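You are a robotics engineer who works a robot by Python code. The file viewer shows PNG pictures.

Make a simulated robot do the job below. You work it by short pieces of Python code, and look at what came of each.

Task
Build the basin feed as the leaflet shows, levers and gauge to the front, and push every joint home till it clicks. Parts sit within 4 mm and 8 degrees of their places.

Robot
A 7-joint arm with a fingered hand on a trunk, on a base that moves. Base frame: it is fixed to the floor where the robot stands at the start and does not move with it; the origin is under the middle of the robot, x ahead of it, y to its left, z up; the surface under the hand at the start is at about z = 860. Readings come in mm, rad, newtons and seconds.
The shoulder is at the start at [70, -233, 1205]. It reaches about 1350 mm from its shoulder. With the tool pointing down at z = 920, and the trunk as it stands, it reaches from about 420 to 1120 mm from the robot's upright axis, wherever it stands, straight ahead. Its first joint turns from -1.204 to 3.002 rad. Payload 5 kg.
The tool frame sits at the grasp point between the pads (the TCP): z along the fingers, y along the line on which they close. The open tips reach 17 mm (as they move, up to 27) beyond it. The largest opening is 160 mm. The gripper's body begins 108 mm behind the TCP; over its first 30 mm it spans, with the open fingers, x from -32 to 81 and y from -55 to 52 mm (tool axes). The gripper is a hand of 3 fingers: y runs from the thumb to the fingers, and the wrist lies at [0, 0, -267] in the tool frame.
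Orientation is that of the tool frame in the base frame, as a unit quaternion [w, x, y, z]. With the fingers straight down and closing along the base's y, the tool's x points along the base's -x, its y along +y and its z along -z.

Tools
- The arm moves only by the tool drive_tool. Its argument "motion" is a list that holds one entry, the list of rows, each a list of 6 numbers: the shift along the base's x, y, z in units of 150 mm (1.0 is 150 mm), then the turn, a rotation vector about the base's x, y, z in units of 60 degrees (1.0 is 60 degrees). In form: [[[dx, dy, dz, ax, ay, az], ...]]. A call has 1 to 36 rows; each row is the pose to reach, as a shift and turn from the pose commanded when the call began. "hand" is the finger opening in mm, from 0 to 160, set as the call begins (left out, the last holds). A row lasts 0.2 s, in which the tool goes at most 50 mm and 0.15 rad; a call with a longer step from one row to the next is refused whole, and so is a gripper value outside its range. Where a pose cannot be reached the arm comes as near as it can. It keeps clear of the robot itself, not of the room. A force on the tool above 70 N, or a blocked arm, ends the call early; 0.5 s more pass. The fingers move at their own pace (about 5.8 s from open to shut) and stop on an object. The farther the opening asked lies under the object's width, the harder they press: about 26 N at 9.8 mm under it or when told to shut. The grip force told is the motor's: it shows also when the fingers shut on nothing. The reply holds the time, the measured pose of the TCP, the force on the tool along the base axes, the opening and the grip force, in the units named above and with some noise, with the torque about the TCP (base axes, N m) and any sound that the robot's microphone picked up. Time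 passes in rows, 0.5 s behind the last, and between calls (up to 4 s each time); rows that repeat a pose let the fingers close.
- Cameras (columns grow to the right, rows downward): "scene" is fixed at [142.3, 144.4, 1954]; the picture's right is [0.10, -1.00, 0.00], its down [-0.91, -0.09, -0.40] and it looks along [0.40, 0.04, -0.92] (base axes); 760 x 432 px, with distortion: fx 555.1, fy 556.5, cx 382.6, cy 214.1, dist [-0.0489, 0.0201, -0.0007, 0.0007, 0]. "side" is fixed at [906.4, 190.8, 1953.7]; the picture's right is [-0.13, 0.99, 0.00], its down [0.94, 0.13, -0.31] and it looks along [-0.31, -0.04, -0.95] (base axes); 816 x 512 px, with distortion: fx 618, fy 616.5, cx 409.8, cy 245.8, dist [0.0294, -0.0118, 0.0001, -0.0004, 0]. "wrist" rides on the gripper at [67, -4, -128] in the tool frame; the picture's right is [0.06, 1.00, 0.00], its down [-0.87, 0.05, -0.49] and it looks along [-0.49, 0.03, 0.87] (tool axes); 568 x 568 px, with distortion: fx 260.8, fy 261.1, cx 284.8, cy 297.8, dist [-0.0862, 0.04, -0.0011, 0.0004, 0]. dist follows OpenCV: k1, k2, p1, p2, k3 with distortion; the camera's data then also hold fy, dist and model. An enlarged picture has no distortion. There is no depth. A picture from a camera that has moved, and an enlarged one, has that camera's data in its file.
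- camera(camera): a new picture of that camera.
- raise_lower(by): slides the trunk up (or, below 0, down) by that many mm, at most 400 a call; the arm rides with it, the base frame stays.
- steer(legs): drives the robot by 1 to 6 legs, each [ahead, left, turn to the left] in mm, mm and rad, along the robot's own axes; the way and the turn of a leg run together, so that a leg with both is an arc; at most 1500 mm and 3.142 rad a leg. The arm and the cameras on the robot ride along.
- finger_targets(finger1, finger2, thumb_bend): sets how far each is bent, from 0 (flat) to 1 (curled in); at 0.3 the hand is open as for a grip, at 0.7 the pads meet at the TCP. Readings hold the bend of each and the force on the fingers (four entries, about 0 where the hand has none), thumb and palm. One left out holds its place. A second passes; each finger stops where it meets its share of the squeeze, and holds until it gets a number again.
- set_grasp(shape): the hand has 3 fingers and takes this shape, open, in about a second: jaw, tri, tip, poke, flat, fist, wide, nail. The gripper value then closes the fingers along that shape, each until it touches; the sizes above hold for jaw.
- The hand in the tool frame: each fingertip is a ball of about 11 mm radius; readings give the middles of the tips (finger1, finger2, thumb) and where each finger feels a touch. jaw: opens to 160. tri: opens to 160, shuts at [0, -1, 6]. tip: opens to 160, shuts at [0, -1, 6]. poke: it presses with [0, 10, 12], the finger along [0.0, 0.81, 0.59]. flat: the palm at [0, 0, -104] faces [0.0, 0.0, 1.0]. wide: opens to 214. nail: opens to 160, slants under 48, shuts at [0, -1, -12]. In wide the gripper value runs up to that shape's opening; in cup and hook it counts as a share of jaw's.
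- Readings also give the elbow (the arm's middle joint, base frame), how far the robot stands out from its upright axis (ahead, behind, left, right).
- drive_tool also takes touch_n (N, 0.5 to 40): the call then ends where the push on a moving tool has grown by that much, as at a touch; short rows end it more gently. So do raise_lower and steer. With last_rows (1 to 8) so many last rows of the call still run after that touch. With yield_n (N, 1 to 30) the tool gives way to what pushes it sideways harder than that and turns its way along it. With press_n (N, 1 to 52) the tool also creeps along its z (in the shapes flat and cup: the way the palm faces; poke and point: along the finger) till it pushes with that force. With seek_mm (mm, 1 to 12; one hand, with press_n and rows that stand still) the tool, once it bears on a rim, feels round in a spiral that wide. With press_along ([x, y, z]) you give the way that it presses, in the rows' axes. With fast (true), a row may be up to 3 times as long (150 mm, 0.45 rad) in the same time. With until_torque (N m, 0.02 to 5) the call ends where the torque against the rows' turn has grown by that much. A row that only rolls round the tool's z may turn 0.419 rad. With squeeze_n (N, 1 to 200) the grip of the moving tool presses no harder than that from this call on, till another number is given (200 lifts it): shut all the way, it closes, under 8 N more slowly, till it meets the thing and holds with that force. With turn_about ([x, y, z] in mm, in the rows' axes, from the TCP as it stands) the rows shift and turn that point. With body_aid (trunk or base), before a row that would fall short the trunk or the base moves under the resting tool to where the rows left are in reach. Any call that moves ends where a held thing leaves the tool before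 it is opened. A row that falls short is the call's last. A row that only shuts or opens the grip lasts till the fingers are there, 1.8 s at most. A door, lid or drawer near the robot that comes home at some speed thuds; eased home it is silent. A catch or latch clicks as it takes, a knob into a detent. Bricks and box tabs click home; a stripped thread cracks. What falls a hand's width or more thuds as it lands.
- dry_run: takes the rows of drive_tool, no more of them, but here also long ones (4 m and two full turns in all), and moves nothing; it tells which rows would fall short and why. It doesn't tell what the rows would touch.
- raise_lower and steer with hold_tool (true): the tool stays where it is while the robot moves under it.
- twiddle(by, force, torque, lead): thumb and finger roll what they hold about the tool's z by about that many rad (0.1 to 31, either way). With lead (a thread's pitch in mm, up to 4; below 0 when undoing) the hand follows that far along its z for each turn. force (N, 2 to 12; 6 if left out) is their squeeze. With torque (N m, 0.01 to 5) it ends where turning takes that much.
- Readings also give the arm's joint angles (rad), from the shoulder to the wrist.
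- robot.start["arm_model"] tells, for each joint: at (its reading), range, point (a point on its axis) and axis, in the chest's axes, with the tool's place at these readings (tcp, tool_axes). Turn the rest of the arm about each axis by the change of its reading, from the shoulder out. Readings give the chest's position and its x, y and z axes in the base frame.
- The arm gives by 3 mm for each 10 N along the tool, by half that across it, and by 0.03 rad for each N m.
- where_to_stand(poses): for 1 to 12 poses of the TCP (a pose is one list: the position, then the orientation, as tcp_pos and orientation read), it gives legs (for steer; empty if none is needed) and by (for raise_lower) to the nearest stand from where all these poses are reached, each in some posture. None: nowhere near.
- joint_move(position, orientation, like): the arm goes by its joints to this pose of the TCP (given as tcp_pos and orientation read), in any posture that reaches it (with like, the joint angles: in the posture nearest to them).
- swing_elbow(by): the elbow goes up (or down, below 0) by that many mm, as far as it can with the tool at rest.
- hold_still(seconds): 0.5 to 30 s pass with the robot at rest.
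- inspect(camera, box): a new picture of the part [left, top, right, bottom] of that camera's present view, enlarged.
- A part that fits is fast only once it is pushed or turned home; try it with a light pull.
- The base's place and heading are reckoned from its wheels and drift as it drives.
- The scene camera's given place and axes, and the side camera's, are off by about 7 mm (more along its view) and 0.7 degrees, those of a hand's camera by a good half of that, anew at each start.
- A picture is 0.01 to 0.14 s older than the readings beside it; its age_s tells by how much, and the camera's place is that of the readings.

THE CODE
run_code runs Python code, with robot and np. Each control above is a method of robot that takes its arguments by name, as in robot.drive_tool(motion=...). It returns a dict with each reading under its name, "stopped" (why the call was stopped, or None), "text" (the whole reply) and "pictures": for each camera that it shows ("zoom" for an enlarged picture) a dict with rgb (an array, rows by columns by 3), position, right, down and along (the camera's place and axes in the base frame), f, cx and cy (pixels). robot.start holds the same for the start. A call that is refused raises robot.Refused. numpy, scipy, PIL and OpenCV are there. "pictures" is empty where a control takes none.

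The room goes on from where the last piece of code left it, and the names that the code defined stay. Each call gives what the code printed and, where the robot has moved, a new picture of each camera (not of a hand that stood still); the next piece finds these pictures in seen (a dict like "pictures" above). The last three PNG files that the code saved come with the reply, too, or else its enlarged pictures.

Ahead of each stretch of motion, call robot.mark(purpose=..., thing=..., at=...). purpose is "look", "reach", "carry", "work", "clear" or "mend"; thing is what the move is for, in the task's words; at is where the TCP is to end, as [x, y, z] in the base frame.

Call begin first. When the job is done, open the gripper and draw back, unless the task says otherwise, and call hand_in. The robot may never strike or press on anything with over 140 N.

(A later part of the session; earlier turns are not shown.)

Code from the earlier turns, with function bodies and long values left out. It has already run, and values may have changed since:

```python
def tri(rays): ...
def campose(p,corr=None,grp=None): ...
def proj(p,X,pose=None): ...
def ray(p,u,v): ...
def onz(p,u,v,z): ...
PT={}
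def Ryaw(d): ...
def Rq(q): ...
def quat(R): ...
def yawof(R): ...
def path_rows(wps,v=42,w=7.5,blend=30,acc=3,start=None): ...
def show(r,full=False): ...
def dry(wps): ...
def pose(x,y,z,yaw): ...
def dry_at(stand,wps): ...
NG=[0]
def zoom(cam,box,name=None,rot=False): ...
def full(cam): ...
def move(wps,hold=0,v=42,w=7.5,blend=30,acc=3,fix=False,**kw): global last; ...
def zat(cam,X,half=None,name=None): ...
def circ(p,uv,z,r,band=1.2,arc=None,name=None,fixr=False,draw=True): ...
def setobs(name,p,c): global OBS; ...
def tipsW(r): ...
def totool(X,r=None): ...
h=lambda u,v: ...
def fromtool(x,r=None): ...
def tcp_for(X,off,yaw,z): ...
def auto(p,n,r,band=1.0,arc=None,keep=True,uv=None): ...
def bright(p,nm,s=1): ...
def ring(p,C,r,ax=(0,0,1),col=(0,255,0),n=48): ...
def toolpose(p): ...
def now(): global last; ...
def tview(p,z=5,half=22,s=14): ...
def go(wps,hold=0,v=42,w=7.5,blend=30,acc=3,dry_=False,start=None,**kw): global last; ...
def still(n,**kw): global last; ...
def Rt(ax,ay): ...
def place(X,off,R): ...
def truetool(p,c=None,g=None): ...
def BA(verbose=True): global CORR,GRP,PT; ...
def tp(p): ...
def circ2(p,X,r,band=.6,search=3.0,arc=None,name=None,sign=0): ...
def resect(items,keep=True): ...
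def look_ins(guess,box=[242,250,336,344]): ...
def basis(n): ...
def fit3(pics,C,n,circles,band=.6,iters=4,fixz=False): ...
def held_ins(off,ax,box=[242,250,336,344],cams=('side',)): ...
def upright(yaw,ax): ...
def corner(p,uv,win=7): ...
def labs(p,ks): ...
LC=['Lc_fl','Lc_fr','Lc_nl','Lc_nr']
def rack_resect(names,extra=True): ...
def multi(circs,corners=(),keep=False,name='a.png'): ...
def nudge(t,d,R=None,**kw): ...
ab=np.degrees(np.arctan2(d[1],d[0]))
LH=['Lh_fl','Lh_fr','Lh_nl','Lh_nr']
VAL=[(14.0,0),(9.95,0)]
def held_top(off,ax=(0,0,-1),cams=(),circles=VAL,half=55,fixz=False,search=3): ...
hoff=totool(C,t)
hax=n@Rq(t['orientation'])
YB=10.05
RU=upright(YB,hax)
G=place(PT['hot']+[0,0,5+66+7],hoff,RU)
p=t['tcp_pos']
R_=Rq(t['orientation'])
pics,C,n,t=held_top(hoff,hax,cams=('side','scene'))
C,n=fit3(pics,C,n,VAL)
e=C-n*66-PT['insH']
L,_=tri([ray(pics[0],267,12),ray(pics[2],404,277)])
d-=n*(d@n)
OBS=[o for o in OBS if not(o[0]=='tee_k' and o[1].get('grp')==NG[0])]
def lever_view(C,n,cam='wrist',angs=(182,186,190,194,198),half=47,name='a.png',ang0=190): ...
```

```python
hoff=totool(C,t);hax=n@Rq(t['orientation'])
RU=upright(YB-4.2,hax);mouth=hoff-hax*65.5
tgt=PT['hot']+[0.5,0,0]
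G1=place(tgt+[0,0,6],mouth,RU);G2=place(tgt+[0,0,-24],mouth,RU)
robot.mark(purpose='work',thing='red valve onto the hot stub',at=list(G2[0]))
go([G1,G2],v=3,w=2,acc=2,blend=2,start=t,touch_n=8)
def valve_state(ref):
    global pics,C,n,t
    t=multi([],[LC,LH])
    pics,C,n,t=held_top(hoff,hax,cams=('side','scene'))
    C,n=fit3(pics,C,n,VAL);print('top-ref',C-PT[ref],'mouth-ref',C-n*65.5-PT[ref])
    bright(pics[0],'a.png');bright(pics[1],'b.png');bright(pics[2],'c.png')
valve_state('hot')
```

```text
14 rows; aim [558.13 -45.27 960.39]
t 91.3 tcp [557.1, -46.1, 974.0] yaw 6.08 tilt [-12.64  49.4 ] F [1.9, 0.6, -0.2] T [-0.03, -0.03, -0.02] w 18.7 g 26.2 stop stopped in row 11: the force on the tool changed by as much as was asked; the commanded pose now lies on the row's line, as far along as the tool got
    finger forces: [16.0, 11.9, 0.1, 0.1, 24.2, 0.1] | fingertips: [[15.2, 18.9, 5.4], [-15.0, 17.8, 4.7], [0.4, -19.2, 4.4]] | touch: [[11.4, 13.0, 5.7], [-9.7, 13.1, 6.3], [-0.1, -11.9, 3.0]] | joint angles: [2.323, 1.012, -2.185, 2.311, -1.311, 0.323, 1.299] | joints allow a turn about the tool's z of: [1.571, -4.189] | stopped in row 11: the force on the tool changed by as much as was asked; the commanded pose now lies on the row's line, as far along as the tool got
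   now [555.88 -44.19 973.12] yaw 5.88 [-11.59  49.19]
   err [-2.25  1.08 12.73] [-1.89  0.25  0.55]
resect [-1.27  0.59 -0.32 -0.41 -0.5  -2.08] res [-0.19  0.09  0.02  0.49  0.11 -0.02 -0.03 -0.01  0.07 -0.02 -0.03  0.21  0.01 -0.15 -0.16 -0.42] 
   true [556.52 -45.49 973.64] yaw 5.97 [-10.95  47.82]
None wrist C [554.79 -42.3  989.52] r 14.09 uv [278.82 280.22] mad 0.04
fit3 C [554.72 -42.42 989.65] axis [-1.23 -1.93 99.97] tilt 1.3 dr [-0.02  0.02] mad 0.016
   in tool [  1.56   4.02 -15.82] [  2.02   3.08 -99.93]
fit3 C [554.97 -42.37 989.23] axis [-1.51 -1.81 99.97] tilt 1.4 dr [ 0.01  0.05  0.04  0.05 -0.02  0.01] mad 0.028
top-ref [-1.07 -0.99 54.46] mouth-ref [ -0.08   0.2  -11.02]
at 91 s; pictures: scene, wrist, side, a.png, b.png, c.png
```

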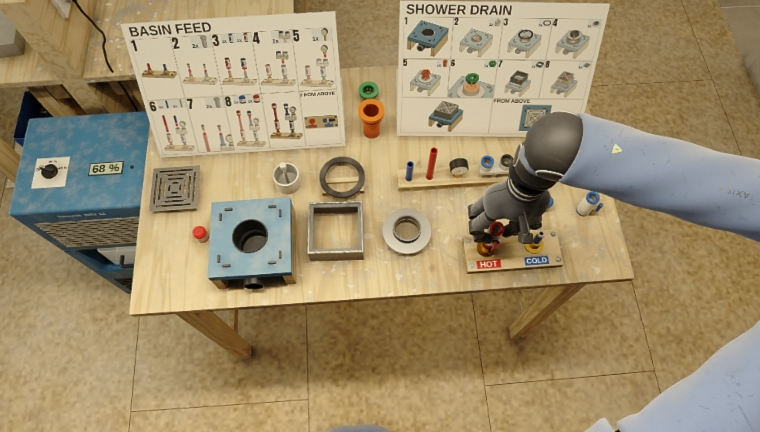

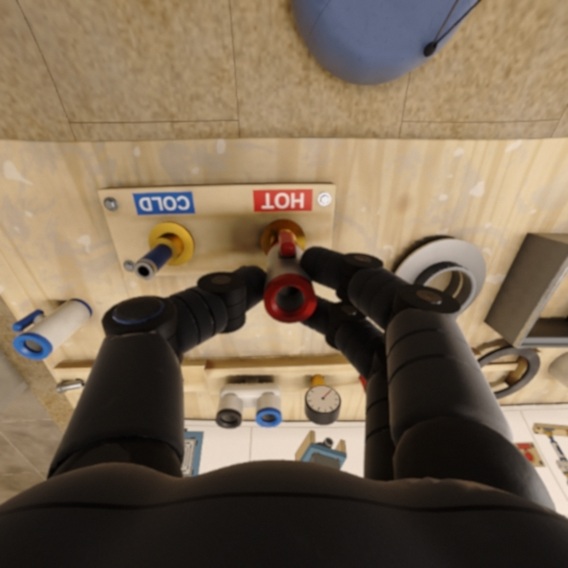

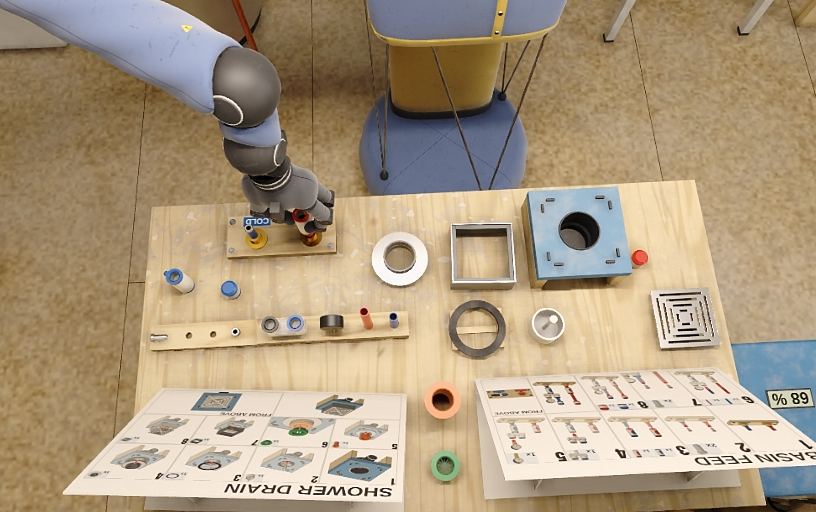

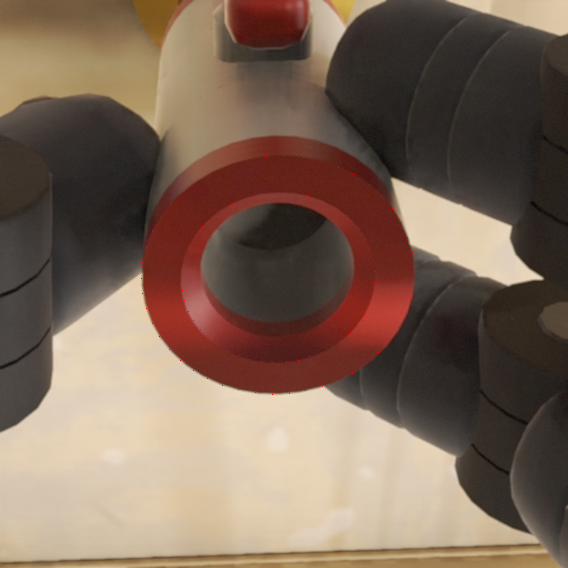

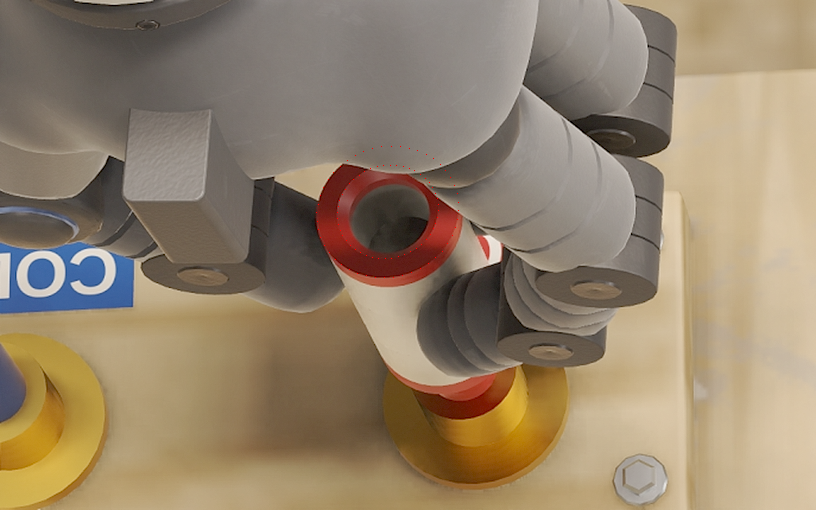

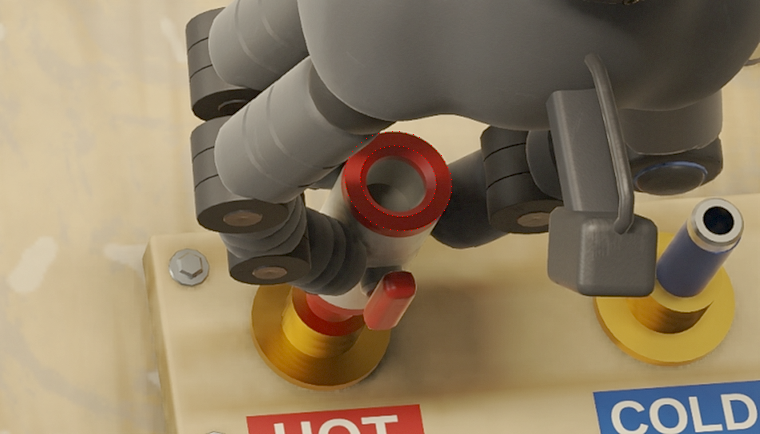

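```python
R_=Rq(t['orientation'])
go([(t['tcp_pos']+[.9,.7,-2],R_),(t['tcp_pos']+[.9,.7,-22],R_)],v=2.5,acc=1,blend=1,start=t,touch_n=32)
valve_state('hot')
```

```text
10 rows; aim [557.42 -44.79 951.64]
t 93.9 tcp [559.0, -44.2, 966.4] yaw 5.97 tilt [-8.8  53.61] F [-1.1, -2.7, 3.6] T [-0.03, 0.04, 0.01] w 20.6 g 25.8 stop stopped in row 10: the force on the tool changed by as much as was asked; the commanded pose now lies on the row's line, as far along as the tool got
    finger forces: [16.3, 12.5, 0.0, 0.0, 24.8, 0.0] | fingertips: [[15.0, 18.9, 5.2], [-15.0, 17.8, 4.7], [-1.0, -18.7, 2.4]] | touch: [[11.0, 13.1, 4.7], [-9.2, 12.5, 5.8], [-0.6, -10.4, 4.2]] | joint angles: [2.302, 1.018, -2.176, 2.309, -1.307, 0.305, 1.295] | joints allow a turn about the tool's z of: [1.571, -4.189] | heard: snap | stopped in row 10: the force on the tool changed by as much as was asked; the commanded pose now lies on the row's line, as far along as the tool got
   now [558.85 -45.13 966.19] yaw 5.94 [-8.66 53.78]
   err [ 1.43 -0.34 14.55] [ 5.96 -2.27 -0.54]
resect [ 0.65  0.21 -0.4  -0.05  0.75 -0.97] res [ 0.09  0.12 -0.04  0.34  0.08 -0.14 -0.15  0.01  0.14 -0.15  0.3   0.41 -0.1  -0.13 -0.15 -0.34] 
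   true [558.73 -44.41 966.68] yaw 6.01 [-8.64 53.96]
None wrist C [558.48 -40.08 982.58] r 14.08 uv [287.98 294.31] mad 0.06
fit3 C [557.94 -40.24 983.92] axis [ 3.9   1.63 99.91] tilt 2.4 dr [-0.02  0.02] mad 0.017
   in tool [  0.39   5.17 -16.98] [ -3.75   6.67 -99.71]
fit3 C [558.14 -40.18 983.58] axis [ 3.68  1.87 99.91] tilt 2.4 dr [ 0.01  0.05  0.01  0.02 -0.03  0.03] mad 0.024
top-ref [ 2.1   1.2  48.81] mouth-ref [ -0.31  -0.02 -16.64]
at 94 s; pictures: scene, wrist, side, a.png, b.png, c.png
```

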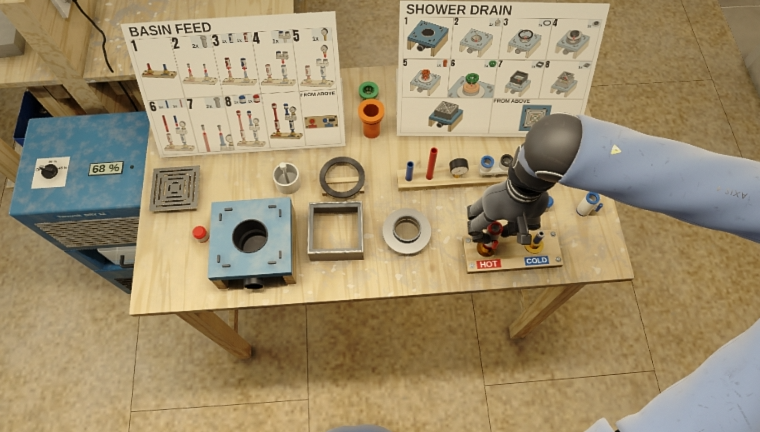

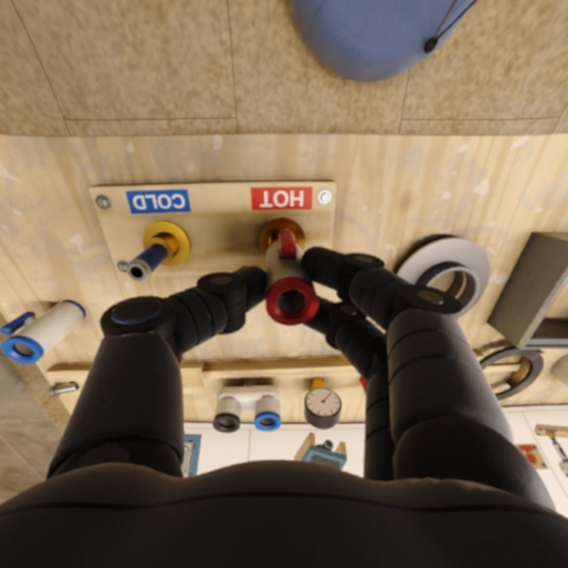

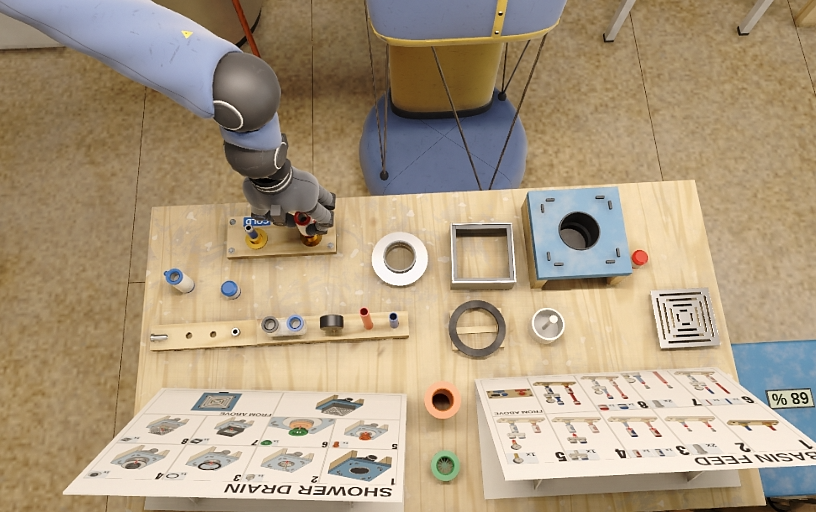

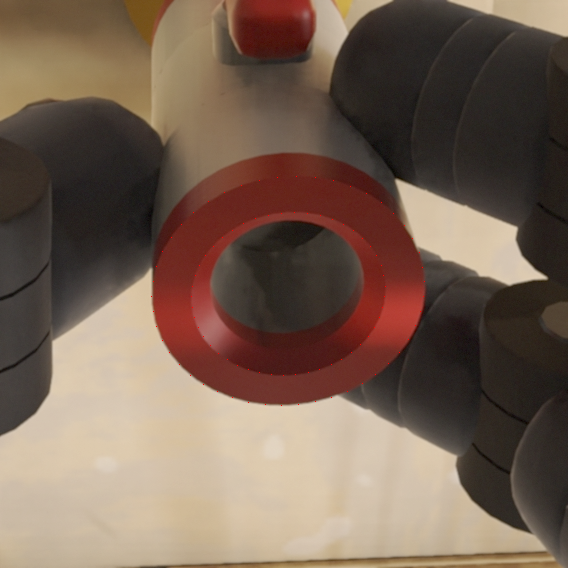

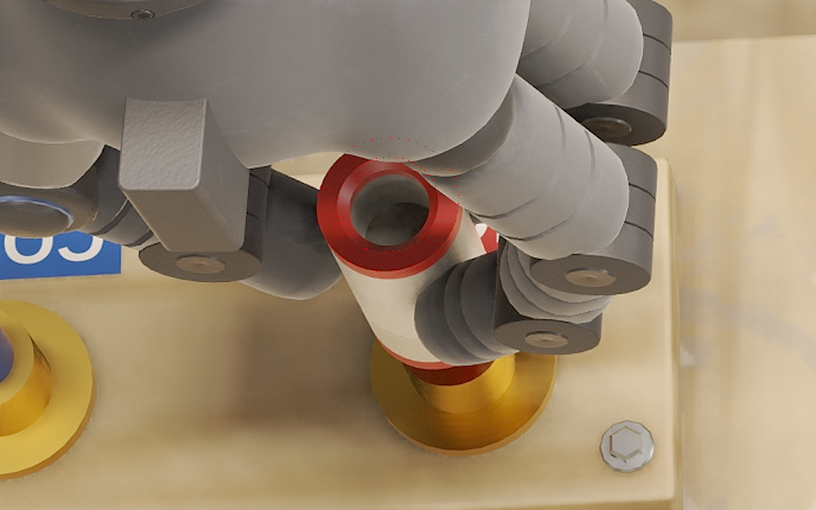

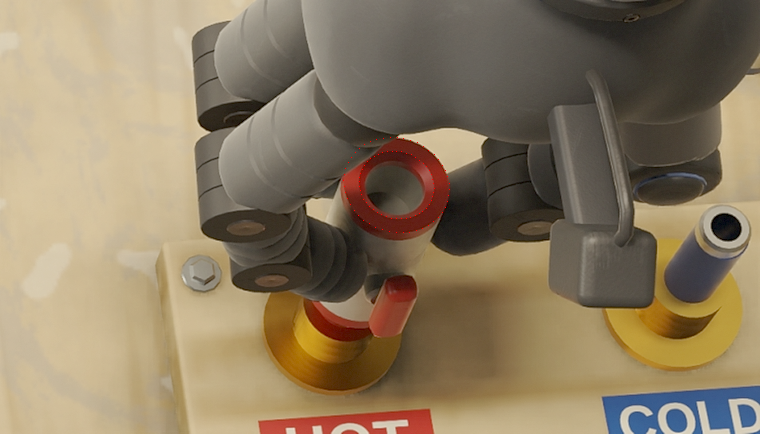

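```python
nudge(t,[-1.5,-.9,3.5],v=2,hold=1)
valve_state('hot');lever_view(C,n)
```

```text
4 rows; aim [557.23 -45.31 970.18]
t 94.7 tcp [558.8, -46.2, 967.7] yaw 5.97 tilt [-8.8  53.61] F [2.2, 0.8, -1.3] T [0.06, -0.04, 0.01] w 20.3 g 26.0 stop None
    finger forces: [14.0, 14.2, 0.1, 0.0, 22.3, 0.0] | fingertips: [[15.0, 18.9, 5.2], [-15.0, 17.8, 4.7], [-1.0, -18.7, 2.4]] | touch: [[10.7, 12.7, 4.6], [-8.8, 13.3, 5.7], [0.8, -9.9, 4.3]] | joint angles: [2.304, 1.023, -2.175, 2.314, -1.309, 0.305, 1.299] | joints allow a turn about the tool's z of: [1.571, -4.189]
   now [558.2  -45.86 967.57] yaw 6.00 [-5.87 53.91]
   err [ 0.97 -0.55 -2.61] [-0.06 -2.75 -0.39]
resect [ 1.04 -0.59 -0.04  0.49  0.58  0.42] res [ 0.22  0.02 -0.14  0.16  0.14 -0.33 -0.02 -0.12 -0.12  0.05  0.38  0.4  -0.14 -0.12 -0.13 -0.14] 
   true [557.42 -44.83 967.34] yaw 5.99 [-6.47 54.52]
None wrist C [556.59 -40.5  983.24] r 14.06 uv [289.04 289.74] mad 0.02
fit3 C [556.13 -40.65 984.09] axis [ 0.91  0.93 99.99] tilt 0.7 dr [-0.02  0.02] mad 0.018
   in tool [  0.85   5.21 -16.49] [ -0.93   6.32 -99.8 ]
fit3 C [556.34 -40.59 983.74] axis [ 0.84  1.07 99.99] tilt 0.8 dr [ 0.02  0.05  0.02  0.02 -0.01  0.02] mad 0.023
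top-ref [ 0.31  0.79 48.96] mouth-ref [ -0.25   0.08 -16.53]
at 95 s; pictures: scene, wrist, side, b.png, c.png, a.png
```

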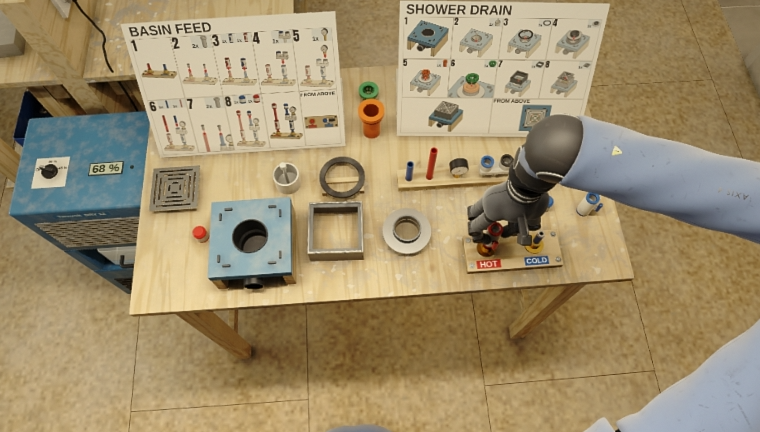

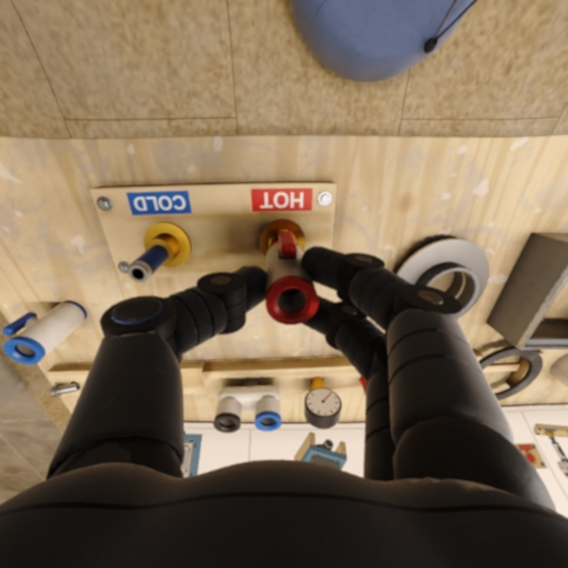

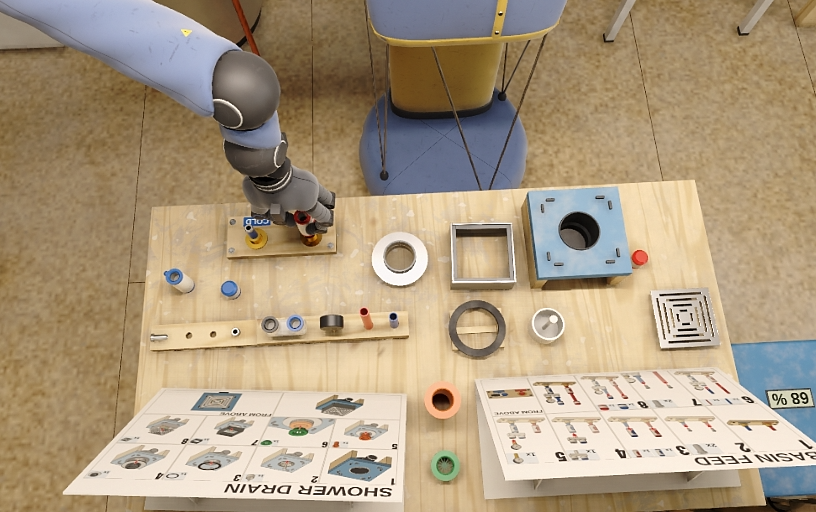

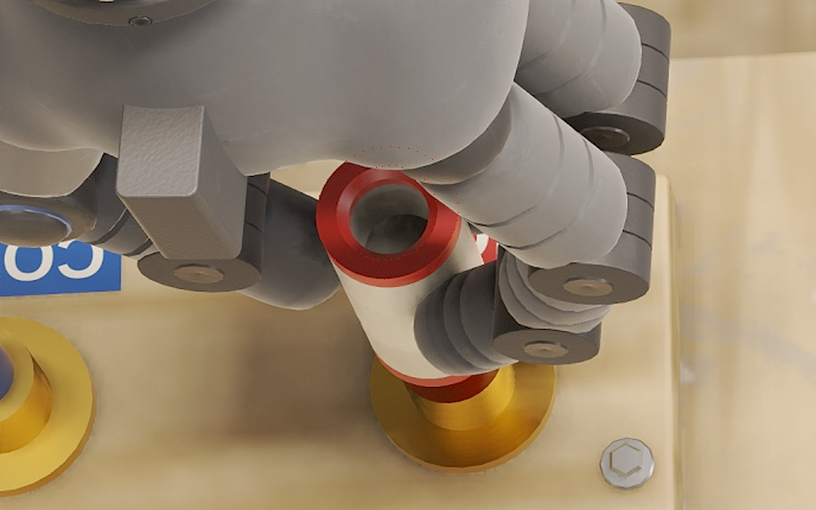

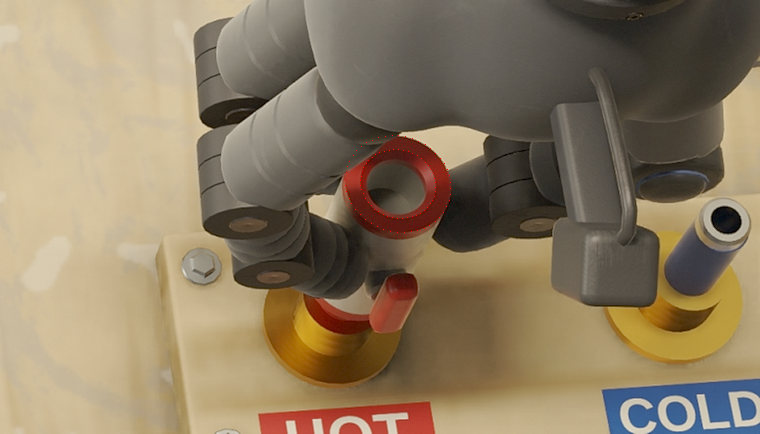

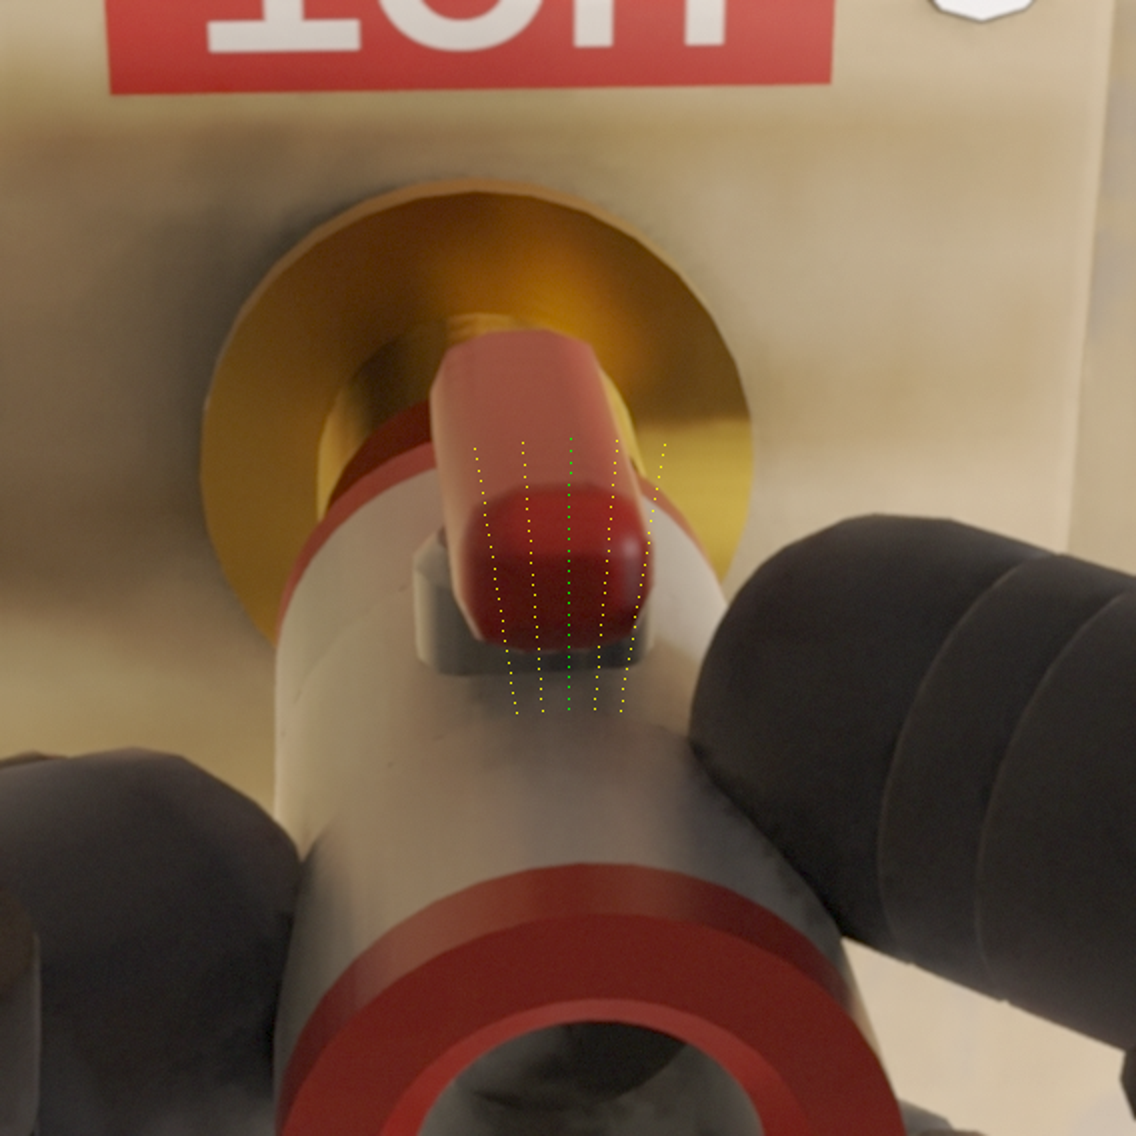

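```python
nudge(t,[0,-.4,4],v=2,hold=1)
valve_state('hot')
if C[2]-PT['hot'][2]<50:
    robot.mark(purpose='clear',thing='red valve',at=list(t['tcp_pos']+[0,0,50]))
    still(1,hand=38);valve_state('hot')
```

```text
4 rows; aim [557.42 -45.23 971.34]
t 95.8 tcp [555.5, -47.4, 968.4] yaw 5.97 tilt [-8.8  53.61] F [2.5, 1.7, -12.1] T [0.02, -0.11, -0.05] w 19.3 g 25.9 stop None
    finger forces: [13.1, 13.5, 0.0, 0.0, 19.8, 0.0] | fingertips: [[15.3, 20.3, 6.1], [-14.8, 18.0, 6.1], [-0.1, -18.9, 3.9]] | touch: [[11.2, 13.5, 6.1], [-8.8, 13.3, 6.8], [0.8, -10.5, 4.0]] | joint angles: [2.306, 1.023, -2.171, 2.318, -1.312, 0.307, 1.3] | joints allow a turn about the tool's z of: [1.571, -4.189]
   now [556.05 -45.69 969.52] yaw 6.07 [-7.7  51.46]
   err [-1.37 -0.45 -1.83] [-3.06  1.15  1.42]
resect [ 0.35 -0.25  1.26 -0.14  0.31  1.45] res [ 0.1   0.02  0.01  0.06  0.11 -0.09  0.21 -0.48 -0.15  0.17  0.2   0.45 -0.21  0.05 -0.19 -0.22] 
   true [556.38 -45.16 968.33] yaw 6.01 [-7.73 52.44]
None wrist C [554.46 -40.66 984.22] r 14.03 uv [292.29 280.74] mad 0.03
fit3 C [554.4  -40.65 984.19] axis [-2.14  0.59 99.98] tilt 1.3 dr [-0.02  0.02] mad 0.018
   in tool [  1.54   5.52 -15.58] [  2.29   6.1  -99.79]
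fit3 C [554.49 -40.68 984.07] axis [-2.26  0.21 99.97] tilt 1.3 dr [-0.02  0.02  0.07  0.04  0.01  0.02] mad 0.030
top-ref [-1.55  0.7  49.29] mouth-ref [ -0.07   0.57 -16.19]
t 98.2 tcp [556.5, -45.5, 967.3] yaw 5.97 tilt [-8.7  51.62] F [0.2, 0.5, -0.7] T [-0.01, 0.01, 0.01] w 37.3 g 0.0 stop None
    mean force: [0.36, 0.32, 0.64] | finger forces: [0.0, 0.0, 0.0, 0.1, 0.1, 0.0] | fingertips: [[14.0, 29.8, 5.4], [-15.2, 30.4, 5.6], [-0.1, -31.2, 4.6]] | joint angles: [2.302, 1.021, -2.171, 2.314, -1.312, 0.307, 1.299] | joints allow a turn about the tool's z of: [1.571, -4.189]
   now [556.59 -44.92 967.59] yaw 6.10 [-7.37 54.05]
resect [-0.06 -0.19 -0.24  0.18 -0.72  0.73] res [ 0.1   0.1  -0.16  0.12  0.3  -0.15 -0.14 -0.4  -0.24 -0.03  0.28  0.65 -0.1   0.11 -0.04 -0.35] 
   true [556.31 -45.14 967.68] yaw 6.04 [-7.5  53.75]
None wrist C [554.76 -40.86 983.57] r 14.11 uv [289.82 283.62] mad 0.04
fit3 C [554.3  -41.   984.18] axis [-2.56  0.74 99.96] tilt 1.5 dr [-0.02  0.04] mad 0.010
   in tool [  1.59   5.22 -16.23] [  2.65   6.42 -99.76]
fit3 C [554.5  -40.93 983.87] axis [-2.7   1.04 99.96] tilt 1.7 dr [-0.    0.07 -0.01  0.   -0.05 -0.01] mad 0.024
top-ref [-1.53  0.45 49.09] mouth-ref [  0.24  -0.23 -16.38]
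at 98 s; pictures: scene, wrist, side, a.png, b.png, c.png
```

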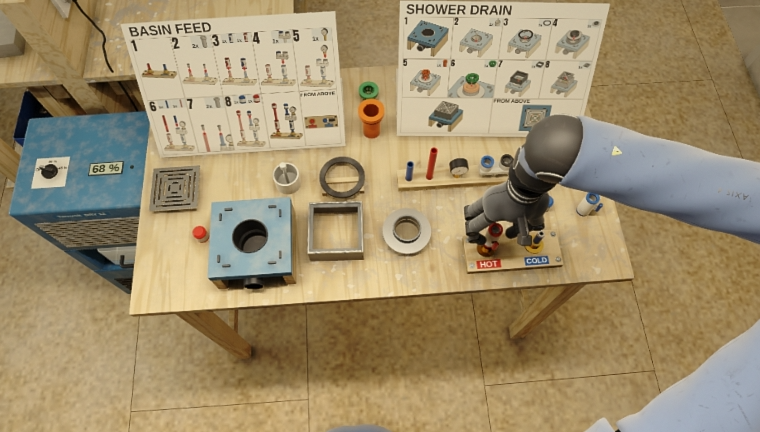

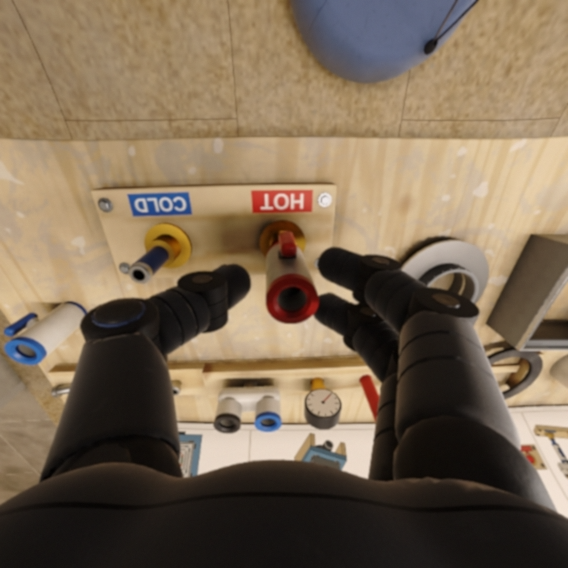

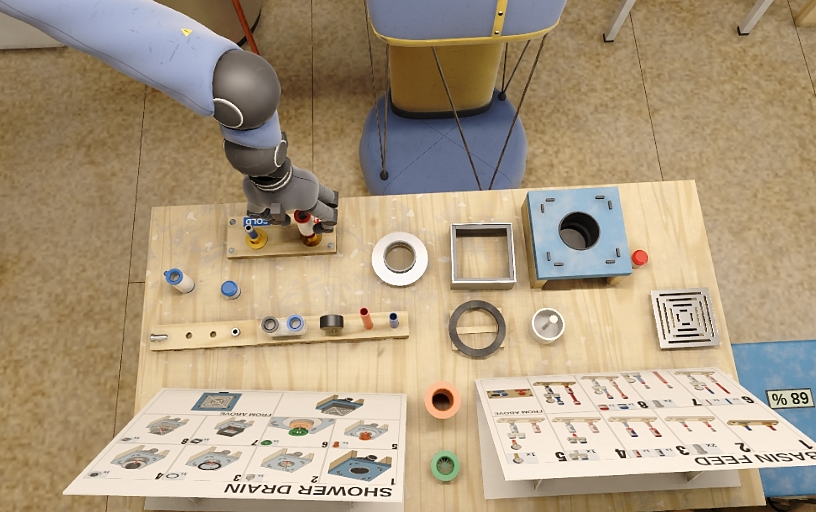

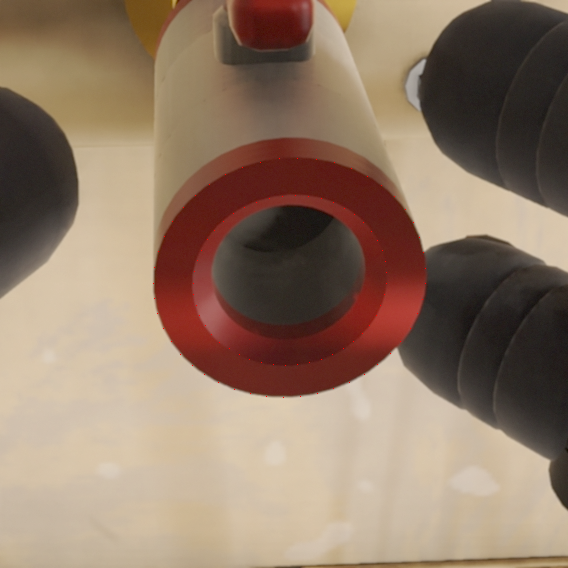

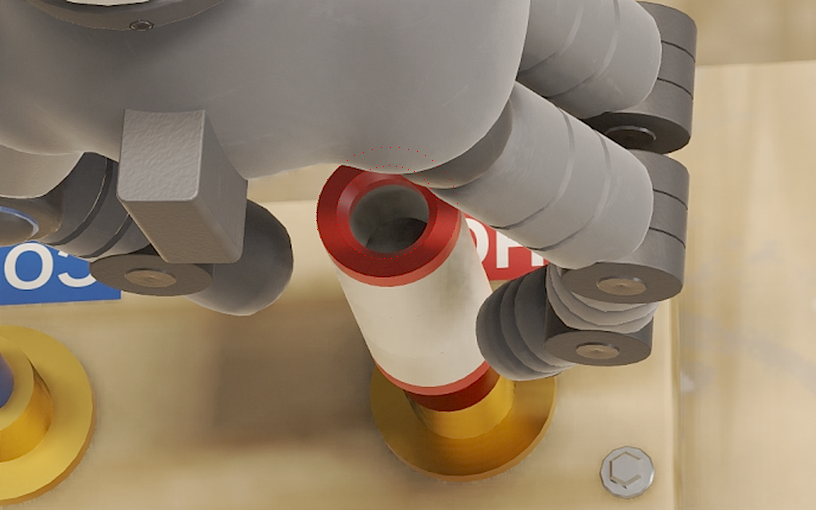

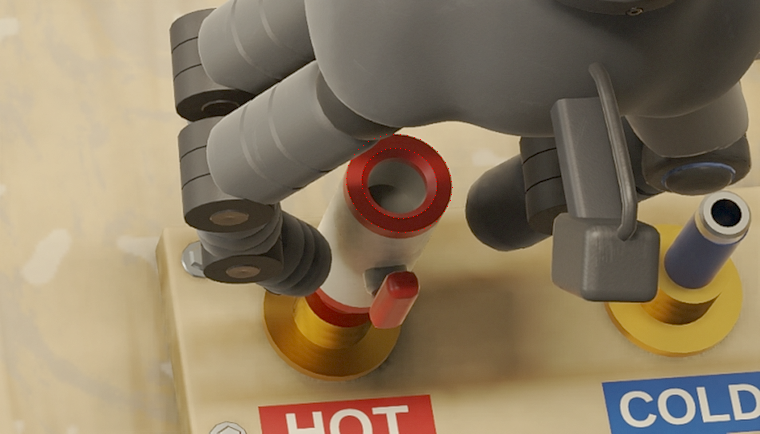

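```python
Rv=Ryaw(ab+180);VOFF=np.array([0.2,3.4,-14.5])
G=place(PT['bvalve'],VOFF,Rv)
robot.mark(purpose='reach',thing='blue valve',at=list(G[0]))
p=t['tcp_pos'];R_=Rq(t['orientation'])
go([(np.r_[p[:2],1035],R_),(np.r_[G[0][:2],1005],Rv),(G[0]+[0,0,42],Rv)],v=36,blend=25,start=t)
pics,C,n,t=held_top(VOFF+[0,0,42]);bright(pics[0],'a.png');print(C-PT['bvalve'])
e=totool(C,t)-VOFF;R_=Rq(t['orientation'])
if np.abs(e[:2]).max()<4:
    nudge(t,R_@np.r_[e[:2]*.6,e[2]],v=16,acc=2,hand=32)
    pics,C,n,t=held_top(VOFF);bright(pics[0],'a.png')
    e=totool(C,t)-VOFF
    if np.abs(e[:2]).max()<2.5:
        R_=Rq(t['orientation']);nudge(t,R_@np.r_[e[:2]*.7,0],hold=4,hand=0)
        pics,C,n,t=held_top(VOFF);bright(pics[0],'b.png')
```

```text
15 rows; aim [ 674.96 -253.85  953.2 ]
t 101.7 tcp [675.7, -254.7, 957.1] yaw 72.02 tilt [-2.06 -3.97] F [0.3, -0.9, 0.3] T [-0.03, 0.01, -0.03] w 37.0 g 0.2 stop None
    finger forces: [0.0, 0.0, 0.0, 0.1, 0.0, 0.0] | fingertips: [[14.0, 29.8, 5.4], [-15.2, 30.4, 5.6], [-0.1, -31.2, 4.6]] | joint angles: [2.429, 1.159, -2.433, 1.934, -1.417, 0.264, -0.424] | joints allow a turn about the tool's z of: [3.316, -2.443]
   now [ 676.1  -254.71  957.5 ] yaw 72.03 [-0.26 -3.11]
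   err [ 1.14 -0.85  4.29] [-3.11  0.26 -5.54]
None wrist C [ 672.05 -255.77  929.99] r 14.20 uv [286.17 269.46] mad 0.16
fit3 C [ 671.98 -256.06  929.42] axis [-11.04 -49.81  86.01] tilt 30.7 dr [-0.25  0.01] mad 0.011
   in tool [ 2.47  3.52 28.08] [ 51.04  -4.93 -85.85]
[ 0.32 -3.04  3.72]
5 rows; aim [ 675.59 -256.11  914.92]
t 103.0 tcp [675.4, -255.4, 915.9] yaw 72.02 tilt [-2.06 -3.97] F [-0.2, -0.3, 0.5] T [0.0, 0.0, 0.01] w 32.4 g 0.0 stop None
    finger forces: [0.1, 0.1, 0.0, 0.0, 0.0, 0.1] | fingertips: [[14.9, 26.5, 5.5], [-15.3, 26.1, 5.7], [0.2, -27.7, 5.4]] | joint angles: [2.363, 1.173, -2.435, 1.939, -1.368, 0.213, -0.419] | joints allow a turn about the tool's z of: [3.316, -2.443]
   now [ 674.95 -255.59  914.55] yaw 72.03 [-0.63 -3.75]
   err [-0.65  0.52 -0.38] [-0.64  0.37 -0.  ]
None wrist C [ 670.25 -255.39  929.05] r 13.50 uv [292.96 276.12] mad 0.02
fit3 C [ 670.82 -252.83  924.52] axis [  0.19   0.14 100.  ] tilt 0.1 dr [ 0.01 -0.02] mad 0.011
   in tool [-1.32  4.77 -9.98] [   0.18   -0.19 -100.  ]
5 rows; aim [ 674.36 -254.28  914.54]
t 104.4 tcp [674.3, -254.8, 915.0] yaw 72.02 tilt [-0.88 -5.59] F [0.4, -0.3, -0.5] T [0.03, 0.0, 0.01] w 19.0 g 26.0 stop None
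    mean force: [0.03, 0.3, 0.18] | finger forces: [10.4, 13.1, 0.0, 0.1, 21.5, 0.0] | fingertips: [[15.3, 18.8, 6.2], [-15.1, 18.5, 5.8], [-0.2, -17.7, 4.5]] | touch: [[10.4, 14.1, 5.1], [-10.9, 13.4, 6.0], [1.2, -9.4, 3.3]] | joint angles: [2.361, 1.173, -2.433, 1.941, -1.367, 0.211, -0.415] | joints allow a turn about the tool's z of: [3.316, -2.443]
   now [ 675.33 -254.1   914.96] yaw 72.05 [ 0.23 -0.75]
   err [0.97 0.19 0.41] [ 3.   -0.86  0.43]
None wrist C [ 670.57 -253.69  929.45] r 13.67 uv [294.   278.08] mad 0.08
fit3 C [ 670.86 -252.12  926.71] axis [-3.19  1.51 99.94] tilt 2.0 dr [ 0.02 -0.03] mad 0.012
   in tool [ -0.5    4.85 -11.75] [ -0.39   3.46 -99.94]
at 104 s; pictures: scene, wrist, side, a.png, b.png
```

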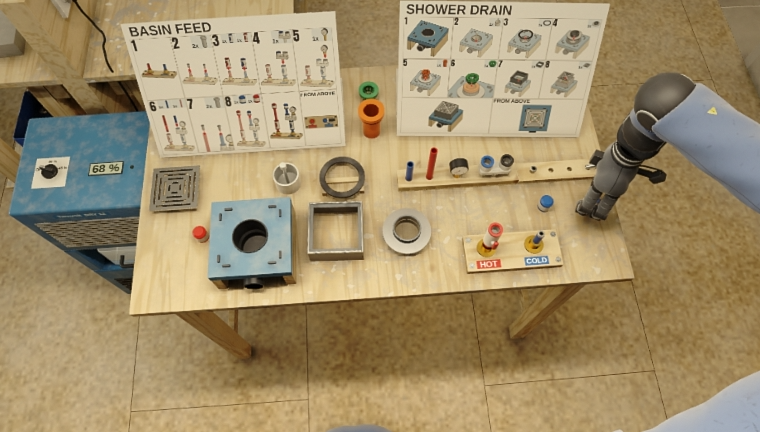

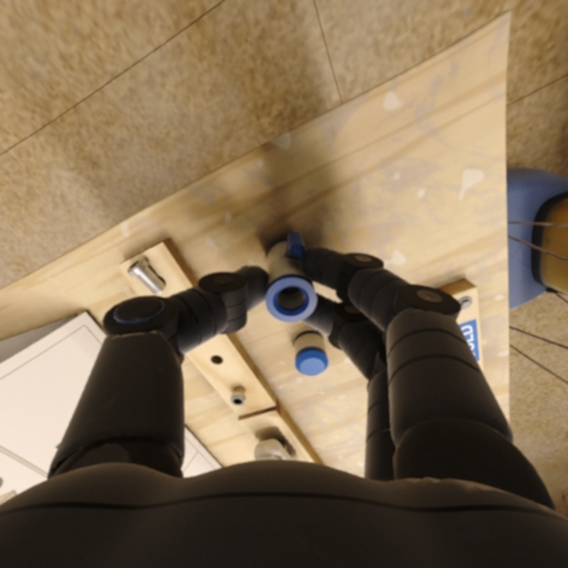

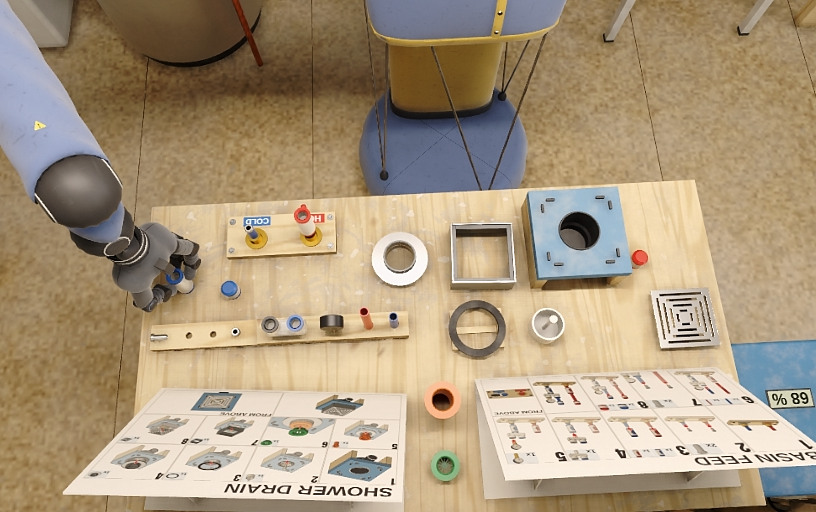

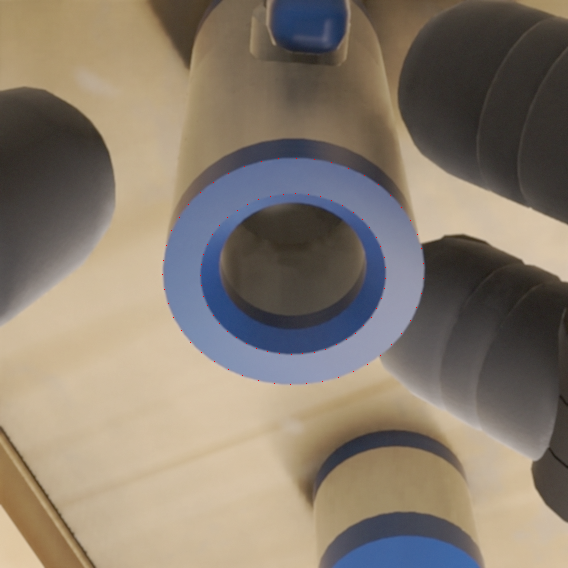

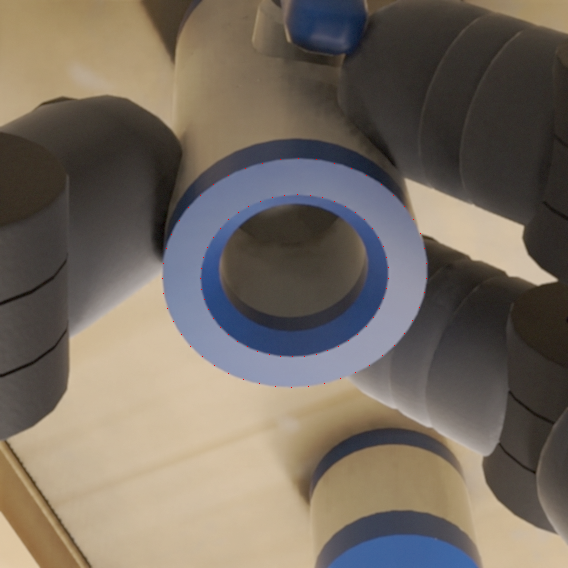

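```python
hoff=totool(C,t);R_=Rq(t['orientation']);hax=n@R_
o,d=ray(pics[0],326,22);L=o+d*(((C-n*15-o)@n)/(d@n));lt=(L-(C-n*15))@R_;la=np.degrees(np.arctan2(lt[1],lt[0]));print(lt,la)
RU=upright(YB+la,hax);print('lever after',np.degrees(np.arctan2(*(RU@lt)[1::-1]))%360)
G=place(PT['cold']+[0,0,5+65.5+6],hoff,RU)
robot.mark(purpose='carry',thing='blue valve onto the cold stub',at=list(G[0]-[0,0,28]))
p=t['tcp_pos']
go([(np.r_[p[:2],1005],R_),(np.r_[G[0][:2],1020],RU),G],v=30,blend=35,start=t)
def valve_state(ref,cams=('side','scene'),circs=(),corners=(LC,LH)):
    global pics,C,n,t
    t=multi(circs,corners)
    pics,C,n,t=held_top(hoff,hax,cams=cams)
    print('top-ref',C-PT[ref],'mouth-ref',C-n*65.5-PT[ref])
    for q in pics[1:]: ring(q,C,14,n);ring(q,C-n*65.5,14,n)
    lever_view(C,n)
    for q,nm in zip(pics[1:],('b.png','c.png')): bright(q,nm)
valve_state('cold')
```

```text
[23.14  2.38 -0.01] 5.877718036491813
lever after 190.0503739639956
13 rows; aim [ 574.28 -144.37  999.35]
t 107.4 tcp [573.7, -147.2, 998.9] yaw 16.33 tilt [-14.72  32.22] F [0.2, -0.4, -1.1] T [-0.01, 0.0, 0.04] w 18.9 g 26.2 stop None
    finger forces: [10.6, 13.0, 0.0, 0.1, 21.7, 0.0] | fingertips: [[15.3, 18.8, 6.2], [-15.1, 18.5, 5.8], [-0.2, -17.7, 4.5]] | touch: [[10.9, 14.3, 4.6], [-11.3, 13.2, 6.0], [1.6, -10.2, 3.9]] | joint angles: [2.51, 1.136, -2.351, 2.232, -1.415, 0.36, 0.871] | joints allow a turn about the tool's z of: [2.094, -3.84]
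   now [ 574.16 -146.93  998.49] yaw 16.37 [-13.2  33.1]
   err [-0.12 -2.56 -0.86] [-1.15  7.24  7.9 ]
resect [ 0.84  0.08 -0.35 -0.01  0.46  0.88] res [ 0.31 -0.07 -0.23  0.19  0.27 -0.09 -0.09 -0.33 -0.08  0.16  0.1   0.35 -0.14  0.    0.03 -0.14] 
   true [ 573.76 -146.12  998.86] yaw 16.34 [-13.48  33.89]
None wrist C [ 572.98 -141.9  1010.78] r 13.97 uv [282.71 282.34] mad 0.02
fit3 C [ 573.07 -141.9  1010.75] axis [ 1.06 -0.24 99.99] tilt 0.6 dr [-0.02  0.02] mad 0.015
   in tool [ -0.48   4.68 -11.73] [ -0.61   3.1  -99.95]
top-ref [-0.43 -1.92 75.98] mouth-ref [-1.12 -1.76 10.49]
at 107 s; pictures: scene, wrist, side, a.png, b.png, c.png
```

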